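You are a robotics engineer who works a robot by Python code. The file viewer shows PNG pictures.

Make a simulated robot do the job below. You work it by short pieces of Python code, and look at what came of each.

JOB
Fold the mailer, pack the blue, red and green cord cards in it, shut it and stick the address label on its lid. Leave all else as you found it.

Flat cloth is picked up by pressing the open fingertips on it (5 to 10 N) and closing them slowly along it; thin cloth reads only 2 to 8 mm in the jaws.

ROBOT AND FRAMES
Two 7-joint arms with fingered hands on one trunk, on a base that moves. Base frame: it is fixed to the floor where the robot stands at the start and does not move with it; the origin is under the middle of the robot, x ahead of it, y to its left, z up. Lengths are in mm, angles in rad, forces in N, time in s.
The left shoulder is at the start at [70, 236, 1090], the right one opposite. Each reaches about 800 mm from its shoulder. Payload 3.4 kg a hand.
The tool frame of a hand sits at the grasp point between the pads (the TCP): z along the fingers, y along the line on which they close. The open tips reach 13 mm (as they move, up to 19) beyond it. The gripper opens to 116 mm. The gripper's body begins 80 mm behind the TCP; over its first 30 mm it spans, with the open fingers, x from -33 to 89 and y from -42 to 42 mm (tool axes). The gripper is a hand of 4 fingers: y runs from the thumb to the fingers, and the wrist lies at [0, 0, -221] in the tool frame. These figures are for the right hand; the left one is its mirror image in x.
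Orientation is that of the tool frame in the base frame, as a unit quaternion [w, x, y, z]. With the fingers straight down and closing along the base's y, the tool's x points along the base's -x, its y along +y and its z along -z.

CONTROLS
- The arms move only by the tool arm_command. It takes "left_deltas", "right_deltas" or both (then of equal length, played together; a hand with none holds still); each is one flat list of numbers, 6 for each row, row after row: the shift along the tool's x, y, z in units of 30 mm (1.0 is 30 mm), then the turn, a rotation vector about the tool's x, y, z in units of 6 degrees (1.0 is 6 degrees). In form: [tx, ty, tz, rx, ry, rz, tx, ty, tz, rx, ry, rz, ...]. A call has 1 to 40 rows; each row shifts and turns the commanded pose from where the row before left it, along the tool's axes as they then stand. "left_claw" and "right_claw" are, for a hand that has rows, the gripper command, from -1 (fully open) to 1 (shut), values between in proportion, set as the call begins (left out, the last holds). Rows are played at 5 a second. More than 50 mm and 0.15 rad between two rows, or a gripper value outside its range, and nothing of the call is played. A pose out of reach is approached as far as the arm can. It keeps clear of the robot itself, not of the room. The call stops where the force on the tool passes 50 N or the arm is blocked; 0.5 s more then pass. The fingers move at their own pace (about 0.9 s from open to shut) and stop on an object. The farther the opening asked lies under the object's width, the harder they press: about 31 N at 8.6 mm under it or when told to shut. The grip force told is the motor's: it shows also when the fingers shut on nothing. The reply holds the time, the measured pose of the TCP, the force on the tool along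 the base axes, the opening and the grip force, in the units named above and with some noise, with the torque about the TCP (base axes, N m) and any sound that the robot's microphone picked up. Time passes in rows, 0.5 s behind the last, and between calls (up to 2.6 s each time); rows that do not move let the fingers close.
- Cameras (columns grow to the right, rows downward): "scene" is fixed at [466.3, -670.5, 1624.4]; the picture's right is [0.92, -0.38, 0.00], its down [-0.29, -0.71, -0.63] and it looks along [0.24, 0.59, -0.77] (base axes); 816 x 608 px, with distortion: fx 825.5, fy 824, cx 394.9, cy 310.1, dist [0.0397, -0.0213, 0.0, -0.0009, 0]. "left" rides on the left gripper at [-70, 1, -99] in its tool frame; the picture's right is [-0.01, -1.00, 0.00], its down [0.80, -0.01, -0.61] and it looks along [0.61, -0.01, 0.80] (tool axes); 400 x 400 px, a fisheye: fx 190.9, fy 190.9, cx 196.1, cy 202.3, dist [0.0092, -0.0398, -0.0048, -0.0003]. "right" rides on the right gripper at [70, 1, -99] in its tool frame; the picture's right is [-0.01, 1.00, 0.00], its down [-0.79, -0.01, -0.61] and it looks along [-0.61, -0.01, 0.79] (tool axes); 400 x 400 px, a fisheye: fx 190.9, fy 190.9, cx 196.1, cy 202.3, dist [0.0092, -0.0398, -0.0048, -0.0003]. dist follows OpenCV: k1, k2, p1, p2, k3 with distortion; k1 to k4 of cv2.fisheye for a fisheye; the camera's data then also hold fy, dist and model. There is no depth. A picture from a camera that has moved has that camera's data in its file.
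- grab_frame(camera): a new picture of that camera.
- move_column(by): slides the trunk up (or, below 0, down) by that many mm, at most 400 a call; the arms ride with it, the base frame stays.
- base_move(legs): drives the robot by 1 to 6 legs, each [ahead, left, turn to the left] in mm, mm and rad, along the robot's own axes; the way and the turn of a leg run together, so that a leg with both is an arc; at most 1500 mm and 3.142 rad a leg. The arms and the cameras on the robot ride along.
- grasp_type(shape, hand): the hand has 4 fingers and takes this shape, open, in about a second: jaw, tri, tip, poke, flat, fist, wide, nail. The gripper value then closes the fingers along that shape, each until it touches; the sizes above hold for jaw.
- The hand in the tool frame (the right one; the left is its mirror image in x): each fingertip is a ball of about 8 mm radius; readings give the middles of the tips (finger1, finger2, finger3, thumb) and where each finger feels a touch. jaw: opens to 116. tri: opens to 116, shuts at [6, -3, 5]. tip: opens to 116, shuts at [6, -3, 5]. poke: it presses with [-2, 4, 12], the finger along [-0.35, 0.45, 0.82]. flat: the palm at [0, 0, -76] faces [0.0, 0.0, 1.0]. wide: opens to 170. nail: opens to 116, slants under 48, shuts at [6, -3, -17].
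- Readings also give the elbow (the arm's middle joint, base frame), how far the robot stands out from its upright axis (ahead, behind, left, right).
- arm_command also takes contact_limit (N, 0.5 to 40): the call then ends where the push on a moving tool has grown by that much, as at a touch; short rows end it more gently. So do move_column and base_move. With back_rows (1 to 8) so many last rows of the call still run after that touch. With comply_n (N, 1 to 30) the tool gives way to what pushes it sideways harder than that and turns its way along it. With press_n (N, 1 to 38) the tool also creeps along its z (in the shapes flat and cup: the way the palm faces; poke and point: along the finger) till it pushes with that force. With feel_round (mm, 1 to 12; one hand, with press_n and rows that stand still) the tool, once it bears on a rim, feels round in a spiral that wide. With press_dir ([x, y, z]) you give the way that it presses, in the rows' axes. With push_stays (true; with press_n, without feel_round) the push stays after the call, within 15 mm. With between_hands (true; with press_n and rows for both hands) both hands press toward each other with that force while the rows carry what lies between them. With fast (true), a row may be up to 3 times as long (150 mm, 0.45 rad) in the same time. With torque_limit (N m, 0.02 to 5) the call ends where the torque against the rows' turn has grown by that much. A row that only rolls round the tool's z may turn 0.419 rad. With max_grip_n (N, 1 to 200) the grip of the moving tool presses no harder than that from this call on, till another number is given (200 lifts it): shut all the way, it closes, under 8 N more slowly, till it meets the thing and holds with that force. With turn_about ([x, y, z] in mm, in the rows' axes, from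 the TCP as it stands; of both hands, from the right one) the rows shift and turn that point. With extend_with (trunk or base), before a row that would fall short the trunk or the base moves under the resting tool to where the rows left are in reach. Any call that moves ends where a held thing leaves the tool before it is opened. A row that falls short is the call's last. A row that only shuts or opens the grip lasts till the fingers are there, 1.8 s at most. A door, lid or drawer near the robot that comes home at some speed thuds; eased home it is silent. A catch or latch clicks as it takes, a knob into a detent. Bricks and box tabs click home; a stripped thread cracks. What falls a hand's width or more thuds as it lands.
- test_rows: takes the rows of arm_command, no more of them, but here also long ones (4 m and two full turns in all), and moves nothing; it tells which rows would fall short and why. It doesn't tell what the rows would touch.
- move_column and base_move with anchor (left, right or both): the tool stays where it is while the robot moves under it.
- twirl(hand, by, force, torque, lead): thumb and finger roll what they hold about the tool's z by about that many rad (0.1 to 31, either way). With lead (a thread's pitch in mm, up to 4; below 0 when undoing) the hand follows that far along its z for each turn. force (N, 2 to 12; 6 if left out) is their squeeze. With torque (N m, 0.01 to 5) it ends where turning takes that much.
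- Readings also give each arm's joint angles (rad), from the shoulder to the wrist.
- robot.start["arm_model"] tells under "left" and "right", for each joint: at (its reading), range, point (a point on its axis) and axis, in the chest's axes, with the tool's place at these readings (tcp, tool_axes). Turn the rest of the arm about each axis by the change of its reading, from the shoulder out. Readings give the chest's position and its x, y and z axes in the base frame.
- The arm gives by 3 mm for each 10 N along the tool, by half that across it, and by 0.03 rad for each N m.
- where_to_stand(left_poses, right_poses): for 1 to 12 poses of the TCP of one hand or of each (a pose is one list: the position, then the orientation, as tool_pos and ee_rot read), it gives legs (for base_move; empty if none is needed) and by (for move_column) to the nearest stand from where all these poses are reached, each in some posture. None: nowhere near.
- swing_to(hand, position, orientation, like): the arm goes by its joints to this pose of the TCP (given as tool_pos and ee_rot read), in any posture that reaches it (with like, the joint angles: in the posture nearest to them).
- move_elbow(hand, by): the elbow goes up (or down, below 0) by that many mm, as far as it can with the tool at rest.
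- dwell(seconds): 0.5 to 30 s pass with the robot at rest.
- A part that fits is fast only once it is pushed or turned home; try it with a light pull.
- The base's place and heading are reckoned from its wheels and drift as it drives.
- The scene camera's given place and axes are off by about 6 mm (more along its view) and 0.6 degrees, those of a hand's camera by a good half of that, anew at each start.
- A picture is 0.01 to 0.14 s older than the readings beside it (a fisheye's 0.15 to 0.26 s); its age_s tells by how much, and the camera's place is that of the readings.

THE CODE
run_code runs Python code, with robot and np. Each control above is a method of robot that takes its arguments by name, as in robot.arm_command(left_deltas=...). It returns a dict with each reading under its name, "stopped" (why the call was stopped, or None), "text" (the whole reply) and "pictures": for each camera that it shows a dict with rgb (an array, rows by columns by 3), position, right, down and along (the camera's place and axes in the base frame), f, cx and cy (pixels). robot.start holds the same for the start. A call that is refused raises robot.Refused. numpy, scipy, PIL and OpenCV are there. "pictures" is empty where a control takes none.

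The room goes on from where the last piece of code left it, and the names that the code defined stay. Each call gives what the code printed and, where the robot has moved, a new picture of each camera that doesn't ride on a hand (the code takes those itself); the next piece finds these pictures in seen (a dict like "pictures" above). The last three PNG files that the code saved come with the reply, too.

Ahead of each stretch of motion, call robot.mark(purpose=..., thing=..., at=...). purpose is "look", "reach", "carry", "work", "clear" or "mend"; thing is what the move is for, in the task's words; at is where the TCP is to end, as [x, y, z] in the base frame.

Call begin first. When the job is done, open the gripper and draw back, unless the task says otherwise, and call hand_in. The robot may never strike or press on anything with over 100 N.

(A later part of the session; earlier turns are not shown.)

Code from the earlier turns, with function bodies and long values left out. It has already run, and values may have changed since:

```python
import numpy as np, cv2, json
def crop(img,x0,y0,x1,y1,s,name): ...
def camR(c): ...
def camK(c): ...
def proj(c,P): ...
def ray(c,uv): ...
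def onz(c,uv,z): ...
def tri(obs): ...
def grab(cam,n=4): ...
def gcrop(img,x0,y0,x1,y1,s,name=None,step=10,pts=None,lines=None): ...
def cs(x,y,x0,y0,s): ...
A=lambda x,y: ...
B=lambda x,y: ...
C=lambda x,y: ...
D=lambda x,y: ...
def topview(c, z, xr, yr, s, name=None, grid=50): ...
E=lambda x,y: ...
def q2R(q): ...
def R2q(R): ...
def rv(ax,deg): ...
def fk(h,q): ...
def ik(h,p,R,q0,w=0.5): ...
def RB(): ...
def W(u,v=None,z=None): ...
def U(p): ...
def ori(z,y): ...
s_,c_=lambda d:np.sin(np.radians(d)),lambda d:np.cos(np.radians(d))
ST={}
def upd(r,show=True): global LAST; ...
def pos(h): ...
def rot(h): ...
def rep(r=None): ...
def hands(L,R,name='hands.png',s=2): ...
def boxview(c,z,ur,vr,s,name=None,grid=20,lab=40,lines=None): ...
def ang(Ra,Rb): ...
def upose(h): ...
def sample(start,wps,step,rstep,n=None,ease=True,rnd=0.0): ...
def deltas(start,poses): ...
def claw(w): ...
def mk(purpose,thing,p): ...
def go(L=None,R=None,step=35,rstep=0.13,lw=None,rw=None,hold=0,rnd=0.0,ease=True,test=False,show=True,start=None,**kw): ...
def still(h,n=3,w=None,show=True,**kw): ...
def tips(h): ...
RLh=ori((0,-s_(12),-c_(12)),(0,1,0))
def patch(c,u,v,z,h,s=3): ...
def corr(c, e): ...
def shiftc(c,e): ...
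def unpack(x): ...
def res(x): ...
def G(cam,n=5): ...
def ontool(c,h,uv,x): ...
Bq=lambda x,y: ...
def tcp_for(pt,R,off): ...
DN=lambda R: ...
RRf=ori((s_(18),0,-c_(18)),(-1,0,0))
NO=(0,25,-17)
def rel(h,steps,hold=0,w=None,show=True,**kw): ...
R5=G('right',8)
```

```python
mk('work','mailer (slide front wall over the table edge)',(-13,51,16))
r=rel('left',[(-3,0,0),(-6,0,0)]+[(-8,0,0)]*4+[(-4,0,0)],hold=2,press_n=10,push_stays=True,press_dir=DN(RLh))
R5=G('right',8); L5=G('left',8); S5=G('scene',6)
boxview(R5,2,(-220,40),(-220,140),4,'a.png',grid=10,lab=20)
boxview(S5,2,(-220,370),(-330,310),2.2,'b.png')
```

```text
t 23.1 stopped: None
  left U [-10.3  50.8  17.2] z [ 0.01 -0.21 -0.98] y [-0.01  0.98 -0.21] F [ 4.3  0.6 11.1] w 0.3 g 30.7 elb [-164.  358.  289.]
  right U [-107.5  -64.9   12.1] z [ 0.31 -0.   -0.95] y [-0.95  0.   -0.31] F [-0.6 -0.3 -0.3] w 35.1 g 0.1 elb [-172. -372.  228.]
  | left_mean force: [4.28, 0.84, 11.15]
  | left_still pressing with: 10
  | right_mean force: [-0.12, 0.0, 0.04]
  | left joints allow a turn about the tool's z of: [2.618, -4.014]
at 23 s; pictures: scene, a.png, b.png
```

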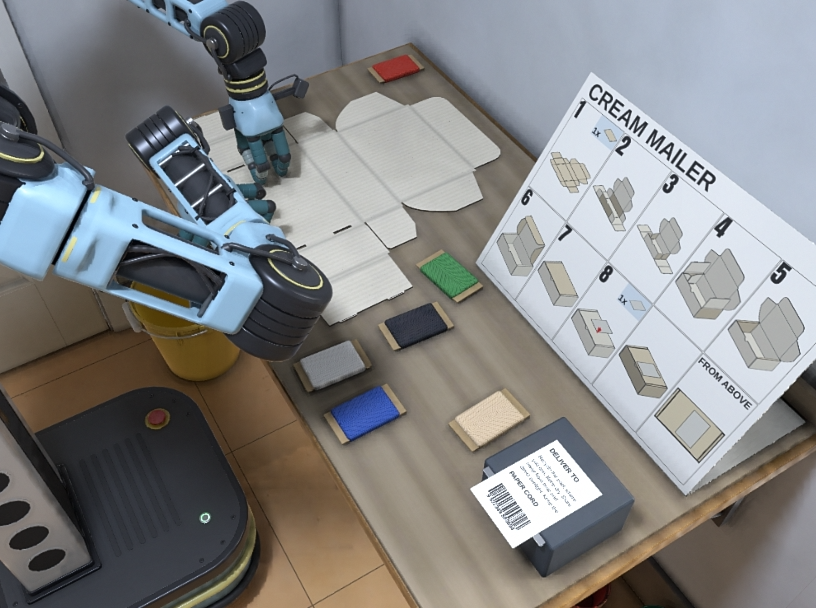

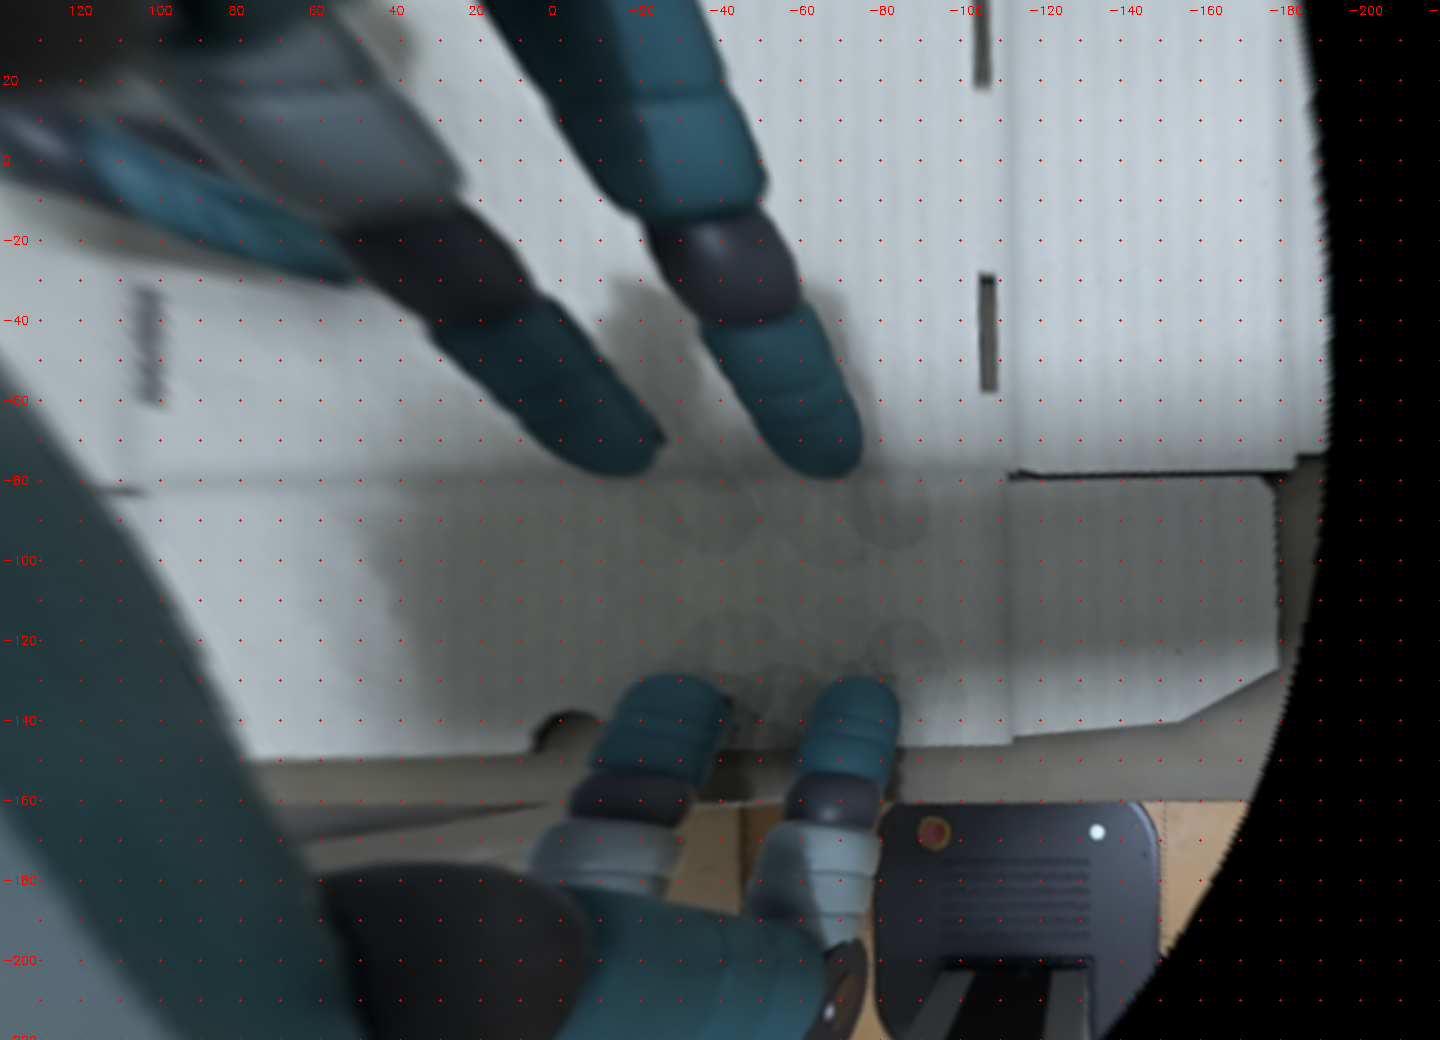

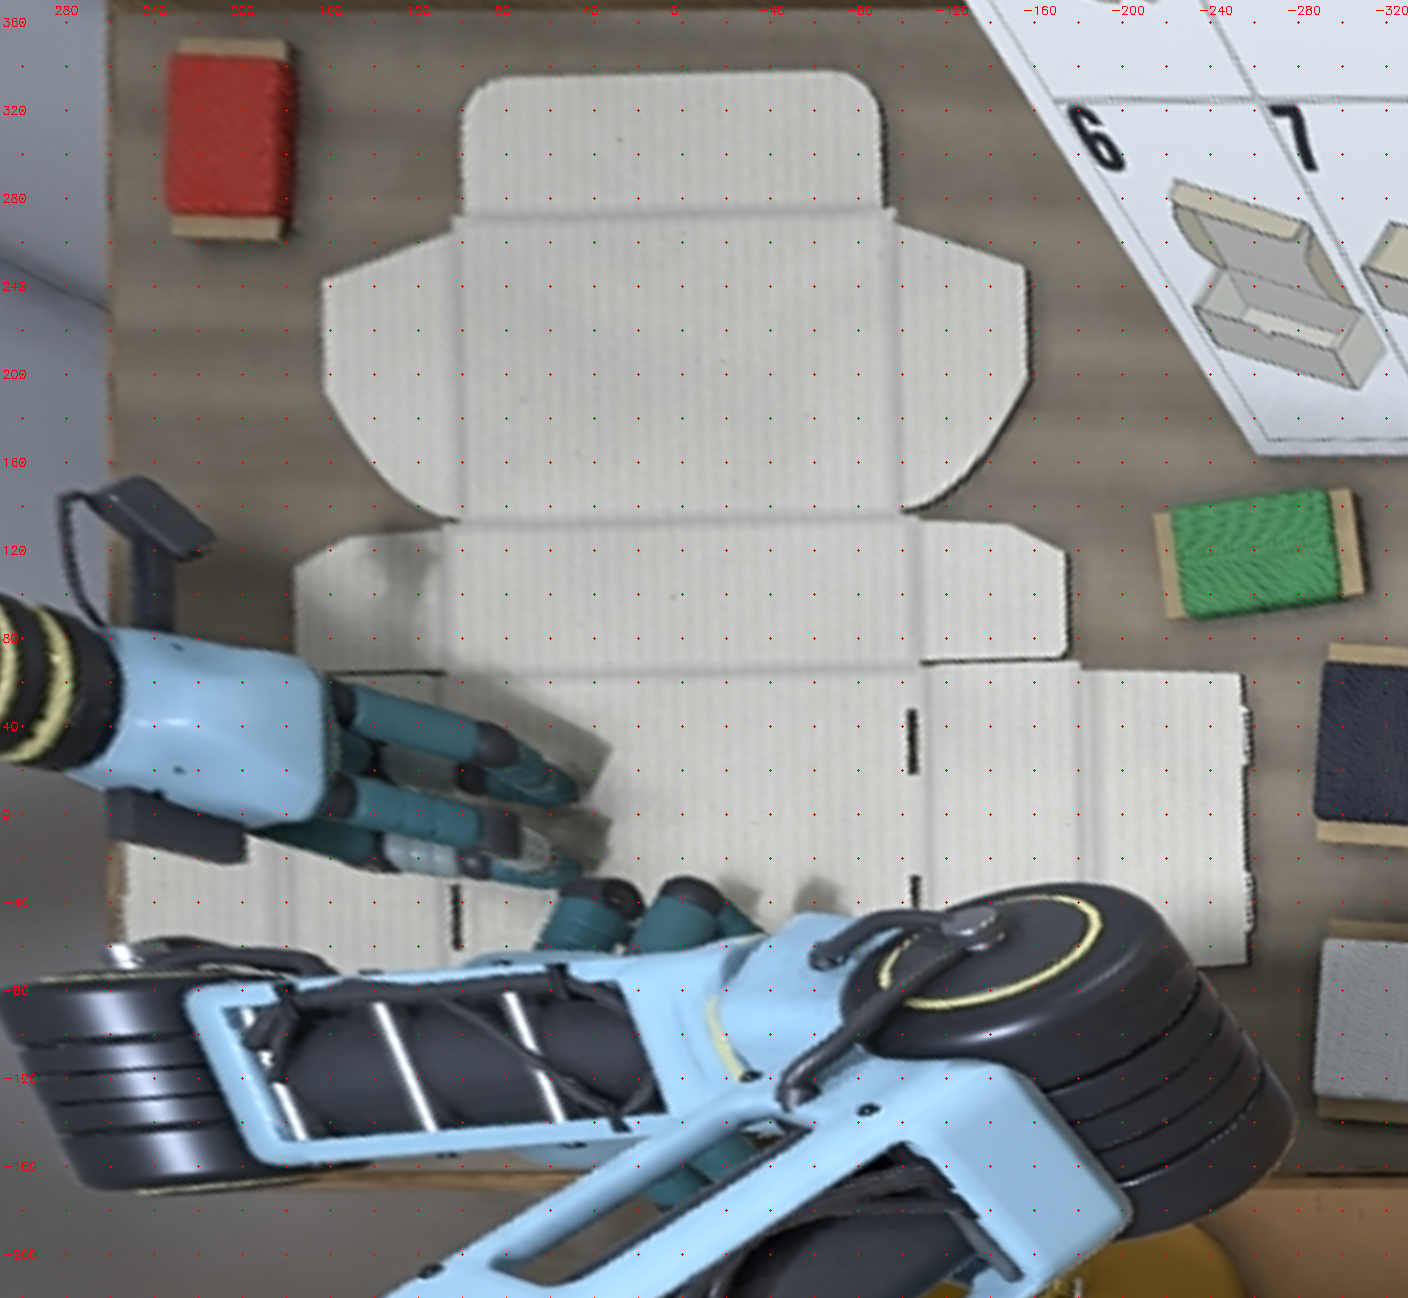

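```python
mk('mend','mailer (slide front wall over the table edge)',(-5,45,22))
r=go(L=[((-4,42,30),RLh)],lw=44,step=8,hold=1)
print(tips('left').round(1),ST['left_fingertips'])
mk('work','mailer (slide front wall over the table edge)',(-44,42,20))
r=still('left',4,press_n=9,press_dir=DN(RLh))
print(tips('left').round(1))
if np.array(r['left_wrist_force'])[2]>5:
    r=rel('left',[(-3,0,0),(-6,0,0)]+[(-8,0,0)]*3+[(-5,0,0)],hold=2,press_n=10,push_stays=True,press_dir=DN(RLh))
R5=G('right',8); L5=G('left',8); S5=G('scene',6)
boxview(R5,2,(-220,40),(-220,140),4,'a.png',grid=10,lab=20)
boxview(S5,2,(-220,370),(-330,310),2.2,'b.png')
hands(L5,R5)
```

```text
t 24.4 stopped: None
  left U [-6.7 43.6 23.7] z [-0.01 -0.21 -0.98] y [ 0.    0.98 -0.21] F [ 0.3 -1.5  0.9] w 44.7 g 0.1 elb [-158.  351.  291.]
  right U [-107.4  -64.7   12.2] z [ 0.31 -0.   -0.95] y [-0.95  0.   -0.31] F [-0.2 -0.7  0.7] w 35.1 g 0.1 elb [-172. -372.  228.]
  | left joints allow a turn about the tool's z of: [2.443, -4.014]
[[ 12.6  72.4  13.7]
 [-25.7  73.1  13.7]
 [-26.3  14.4  26. ]
 [ 12.1  12.7  24. ]] [[-19.4, 30.2, 3.6], [18.9, 30.9, 3.9], [19.5, -29.1, 4.0], [-19.0, -30.3, 5.9]]
t 25.5 stopped: None
  left U [-6.4 43.  20.6] z [-0.01 -0.2  -0.98] y [-0.    0.98 -0.2 ] F [-2.   1.3 10.4] w 44.3 g 0.0 elb [-155.  347.  289.]
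  right U [-107.9  -64.5   12.1] z [ 0.31 -0.   -0.95] y [-0.95  0.   -0.31] F [-0.4  0.6 -0.9] w 35.1 g 0.0 elb [-172. -372.  228.]
  | left_mean force: [-0.52, 1.04, 5.48]
  | left_touch: [[-19.7, 32.1, 13.1], [17.2, 32.6, 12.5], -, -]
  | right_mean force: [-0.13, 0.06, 0.23]
  | left joints allow a turn about the tool's z of: [2.443, -4.014]
[[ 13.2  71.4  11.2]
 [-25.2  71.7  11.4]
 [-26.   13.7  22.5]
 [ 12.5  12.1  20.7]]
t 27.6 stopped: None
  left U [-42.3  40.8  21.8] z [-0.   -0.2  -0.98] y [ 0.01  0.98 -0.2 ] F [ 3.6 -0.6  8.5] w 43.7 g 0.0 elb [-162.  361.  287.]
  right U [-107.3  -65.    12. ] z [ 0.31 -0.   -0.95] y [-0.95  0.   -0.31] F [0.6 0.9 0.4] w 35.1 g 0.1 elb [-172. -372.  228.]
  | left_mean force: [4.33, -0.15, 9.99]
  | left_still pressing with: 10
  | left_touch: [[-18.8, 31.8, 13.6], [17.5, 32.8, 14.4], -, -]
  | right_mean force: [0.02, 0.3, -0.07]
  | left joints allow a turn about the tool's z of: [2.618, -4.014]
at 28 s; pictures: scene, a.png, b.png, hands.png
```

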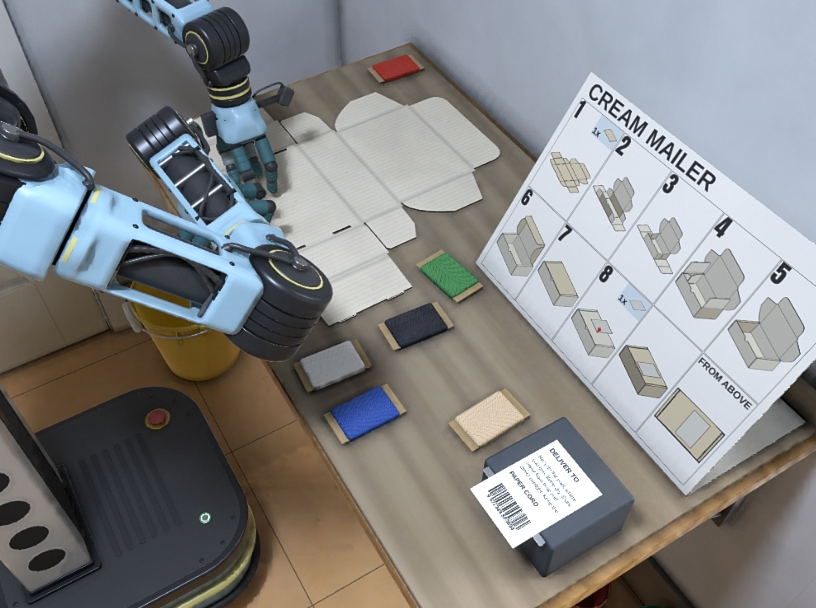

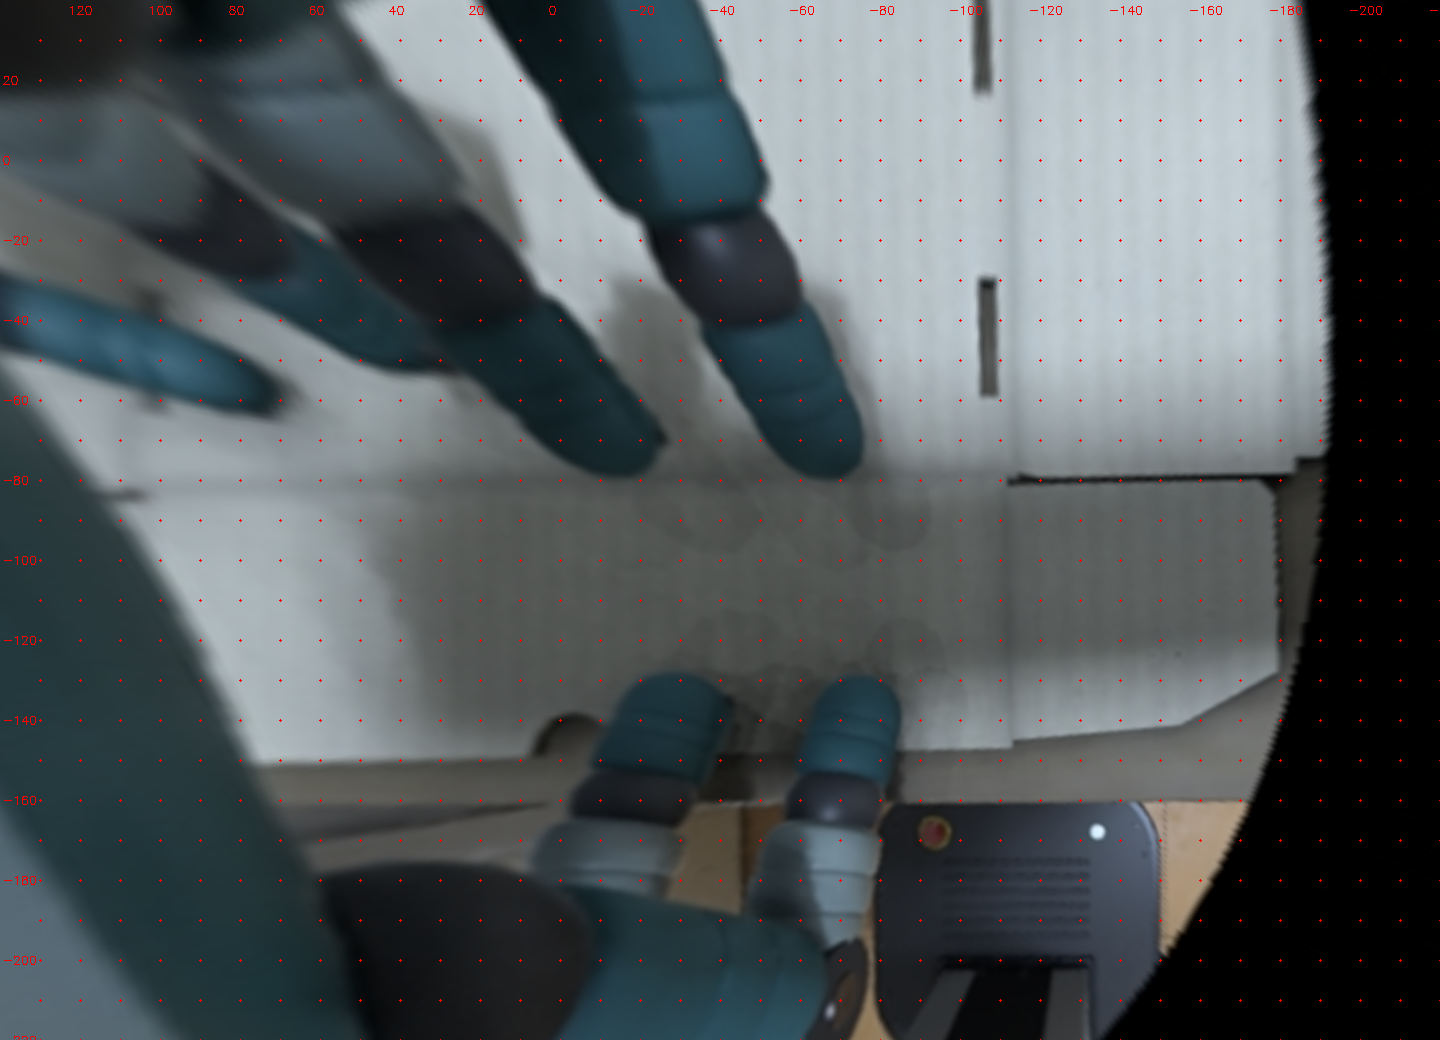

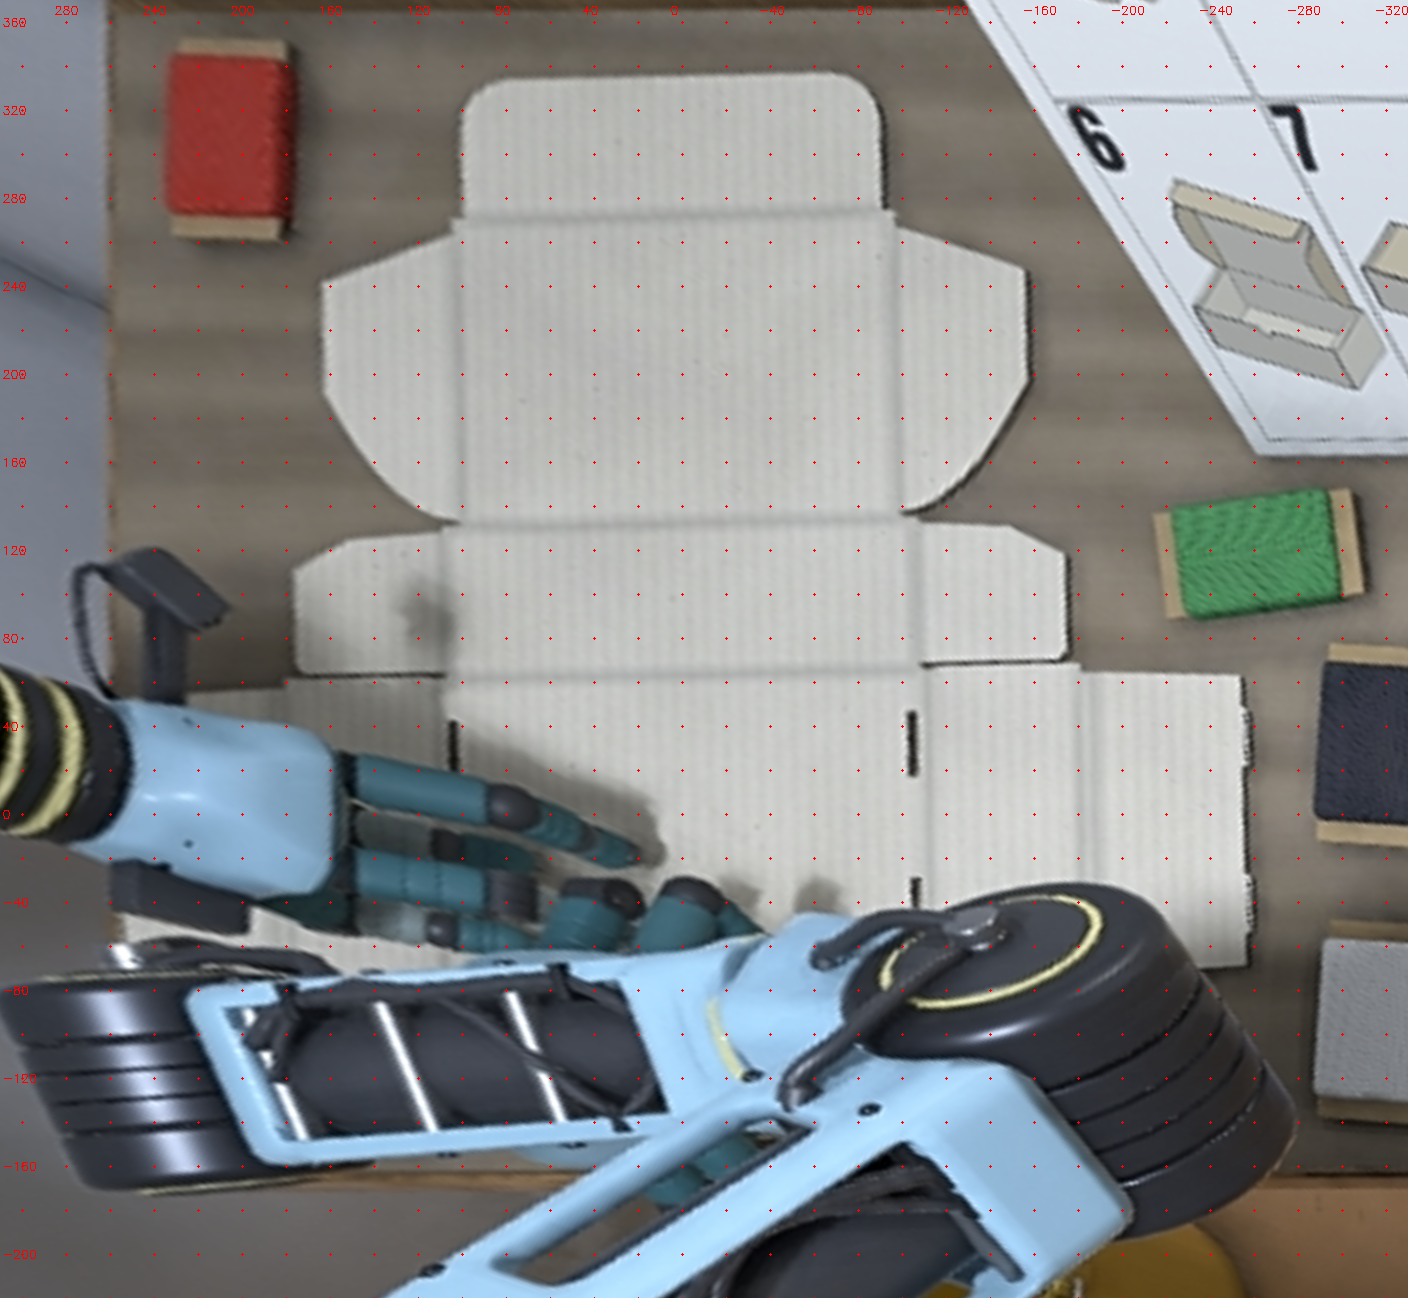

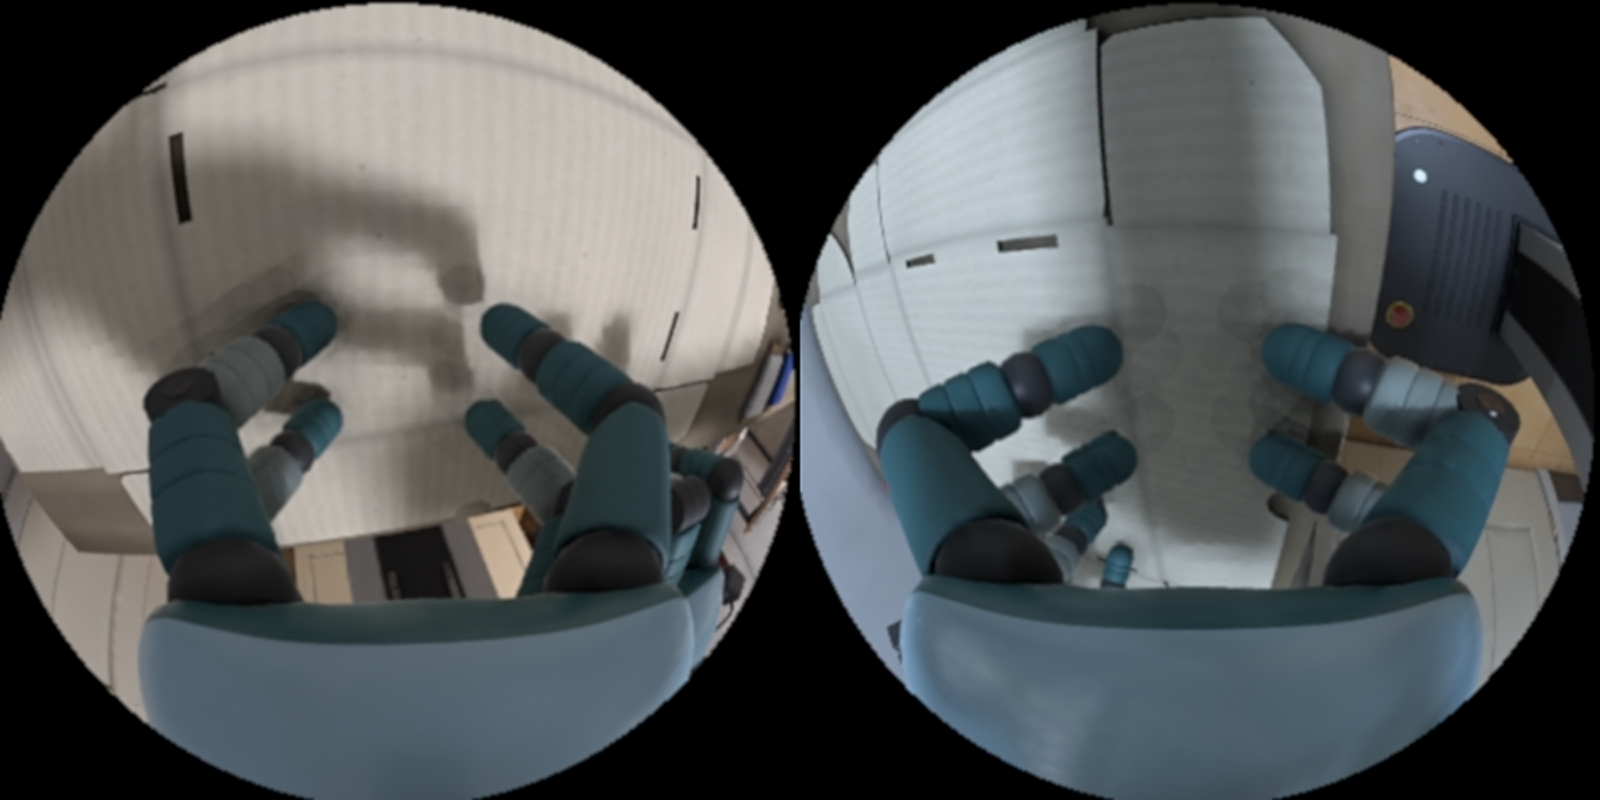

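```python
gcrop(L5['rgb'],60,130,350,310,5,'a.png')
print(ST['left_fingertips'])
for n,q,x in [('tipA',(311,325),-19),('dipA',(281,349),-19),('pipA',(185,395),-19),('tipB',(505,327),-19),('dipB',(541,353),-19),('pipB',(630,410),-19),('tipC',(322,420),19),('dipC',(295,447),19),('tipD',(484,420),19),('dipD',(510,449),19)]:
    print(n,ontool(L5,'left',np.array(q)/2-.25,x).round(1))
gcrop(S5['rgb'],215,140,295,230,12,'b.png')
```

```text
[[-18.9, 29.1, 4.8], [19.0, 29.5, 4.8], [19.5, -29.1, 4.0], [-19.0, -30.3, 5.9]]
tipA [-19.   27.8   0.3]
dipA [-19.   33.3 -13.7]
pipA [-19.   52.9 -34. ]
tipB [-19.  -29.1   0.1]
dipB [-19.  -35.6 -14.8]
pipB [-19.  -51.3 -39.2]
tipC [19.  28.8  2.6]
dipC [ 19.   35.9 -11.3]
tipD [ 19.  -28.6   2.8]
dipD [ 19.  -34.8 -12.1]
at 28 s; pictures: a.png, b.png
```

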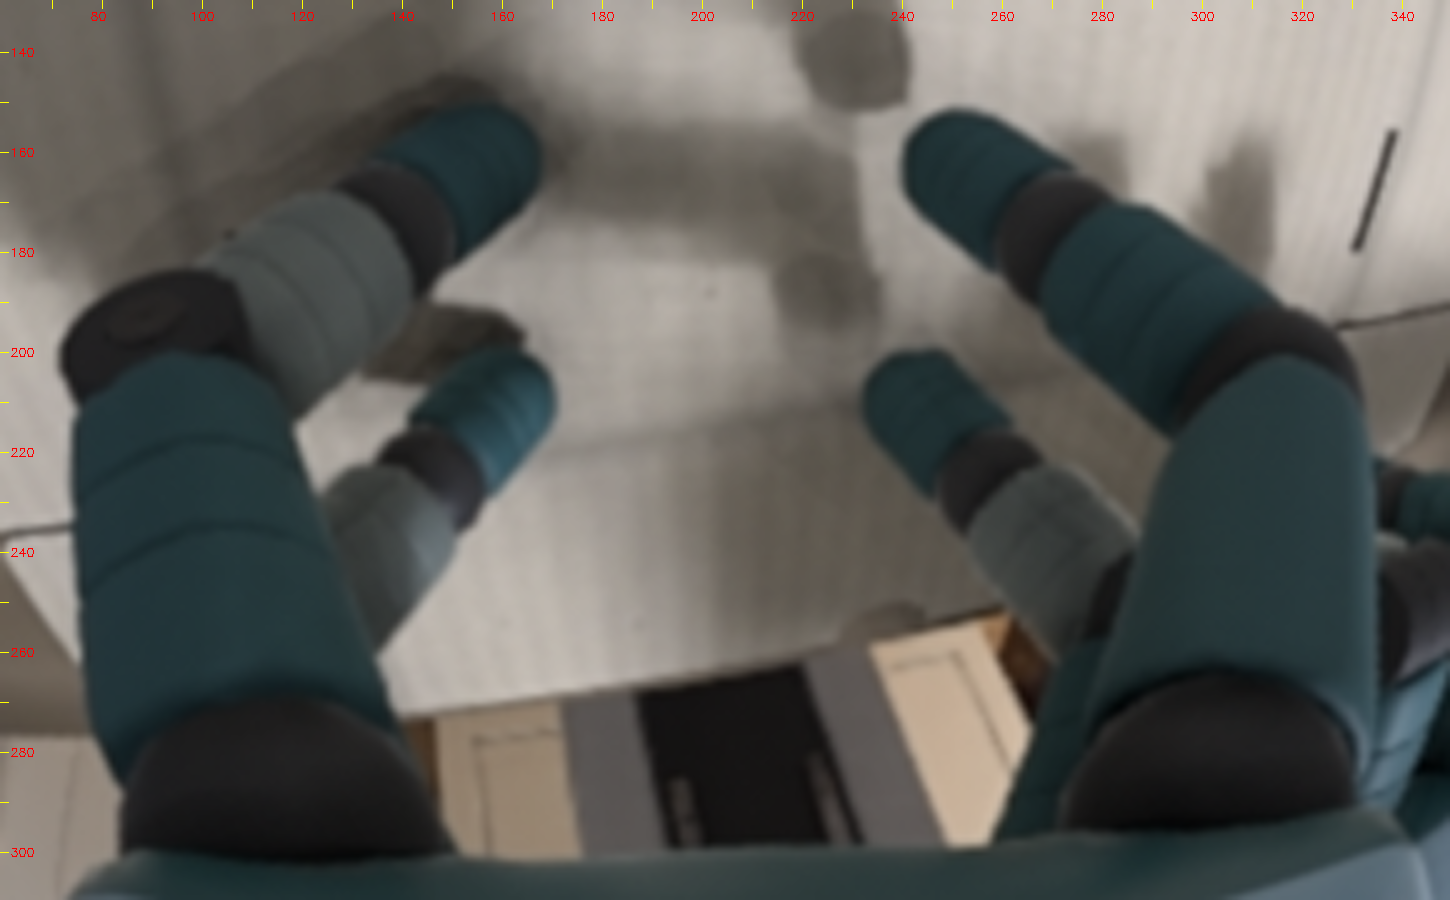

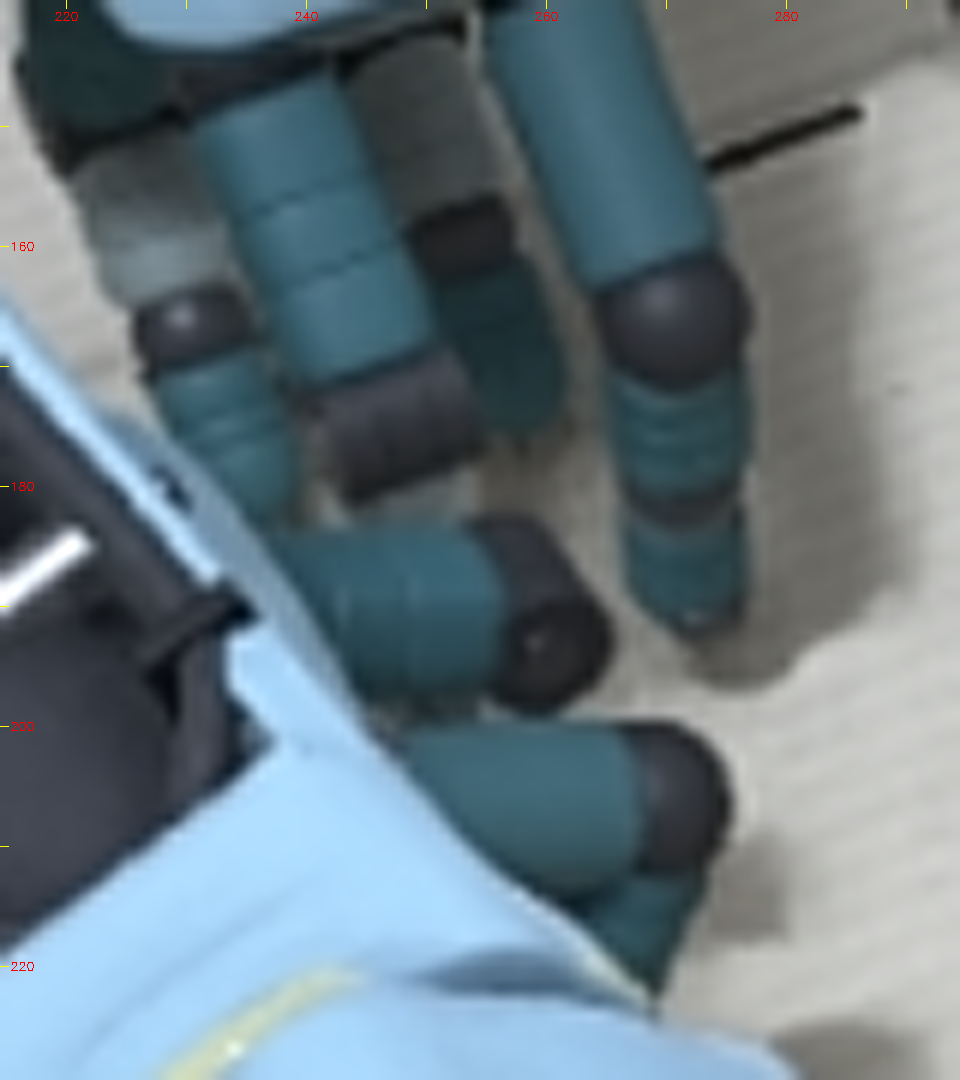

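```python
RLv=ori((0,0,-1),(0,1,0))
RRf=ori((s_(30),0,-c_(30)),(-1,0,0)); NO=(0,29,-17)
Lw=[((-38,41,34),RLv),((18,33,30),RLv),((22,33,21),RLv)]
Rw=[(tcp_for((-200,-76,22),RRf,NO),RRf),(tcp_for((-207,-78,-12),RRf,NO),RRf)]
go(Lw,Rw,test=True,step=15)
mk('mend','mailer (slide front wall over the table edge)',(22,33,15))
r=go(Lw,Rw,lw=112,rw=43,step=15,rnd=0.6)
print(tips('left').round(1)); print(tips('right').round(1))
mk('work','mailer (slide front wall over the table edge)',(-15,33,15))
r=still('left',4,press_n=9,press_dir=DN(RLv))
print(tips('left').round(1),ST['left_fingertips'])
if np.array(r['left_wrist_force'])[2]>5:
    r=rel('left',[(-3,0,0),(-6,0,0)]+[(-8,0,0)]*3+[(-5,0,0)],hold=2,press_n=10,push_stays=True,press_dir=DN(RLv))
R5=G('right',8); L5=G('left',8); S5=G('scene',6)
boxview(R5,2,(-220,40),(-220,140),4,'a.png',grid=10,lab=20)
boxview(S5,2,(-220,370),(-330,310),2.2,'b.png')
hands(L5,R5)
```

```text
8 rows: every row is in reach
left fingertips at the last pose, as now bent (base frame): [[707.0, 338.0, 774.0], [669.0, 333.0, 774.0], [677.0, 275.0, 776.0], [715.0, 279.0, 774.0]]
right fingertips at the last pose, as now bent (base frame): [[487.0, 145.0, 753.0], [482.0, 182.0, 753.0], [524.0, 188.0, 778.0], [530.0, 151.0, 778.0]]
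t 29.8 stopped: None
  left U [21.4 35.5 16.1] z [-0.   -0.01 -1.  ] y [-0.    1.   -0.01] F [-0.1 -0.2  0. ] w 111.3 g 0.0 elb [-126.  297.  294.]
  right U [-174.6  -77.3  -12.4] z [ 0.5  -0.   -0.87] y [-0.87  0.   -0.5 ] F [ 0.6 -0.4 -0.9] w 42.6 g 0.1 elb [-194. -368.  202.]
  | left joints allow a turn about the tool's z of: [2.618, -3.84]
  | right joints allow a turn about the tool's z of: [5.585, -2.793]
[[ 39.5 100.9  12.2]
 [  2.4  99.2  11.2]
 [  3.2 -28.8  11.8]
 [ 40.7 -28.1  13. ]]
[[-205.7  -95.9  -13.7]
 [-204.9  -58.7  -12.7]
 [-158.2  -58.2   14.6]
 [-157.8  -95.8   14.2]]
t 31.1 stopped: None
  left U [20.7 34.5 12.9] z [-0. -0. -1.] y [-0.  1. -0.] F [-0.7 -1.   9. ] w 113.3 g 0.2 elb [-129.  297.  292.]
  right U [-175.4  -78.   -11.6] z [ 0.5  -0.   -0.87] y [-0.87  0.   -0.5 ] F [-0.4  0.5 -0.1] w 42.6 g 0.1 elb [-196. -368.  199.]
  | left_mean force: [0.0, -0.38, 6.14]
  | left_touch: [[-18.1, 65.5, 11.1], [19.3, 64.2, 11.2], [19.2, -64.6, 11.4], [-19.2, -64.1, 10.5]]
  | right_mean force: [0.14, -0.04, 0.01]
  | left joints allow a turn about the tool's z of: [2.618, -3.84]
[[ 38.7  99.9   9.3]
 [  2.   98.5   8.1]
 [  2.5 -29.7   8.3]
 [ 40.1 -29.8   8.6]] [[-18.4, 65.4, 3.3], [18.4, 64.1, 4.5], [18.5, -64.1, 4.9], [-19.1, -64.3, 4.6]]
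t 33.4 stopped: None
  left U [-14.7  35.2  13.1] z [ 0.  0. -1.] y [-0.  1.  0.] F [ 4.  -1.2 11.2] w 111.0 g 0.0 elb [-137.  312.  289.]
  right U [-175.3  -78.   -11.5] z [ 0.49 -0.   -0.87] y [-0.87  0.   -0.49] F [-0.2  0.2  0.5] w 42.6 g 0.0 elb [-196. -368.  199.]
  | left_mean force: [3.83, -0.18, 10.72]
  | left_still pressing with: 10
  | left_touch: [[-19.4, 63.6, 11.1], [19.4, 63.9, 11.4], [19.0, -65.2, 11.1], [-17.4, -63.7, 10.4]]
  | right_mean force: [-0.08, 0.08, -0.19]
  | left joints allow a turn about the tool's z of: [2.618, -3.84]
at 33 s; pictures: scene, a.png, b.png, hands.png
```

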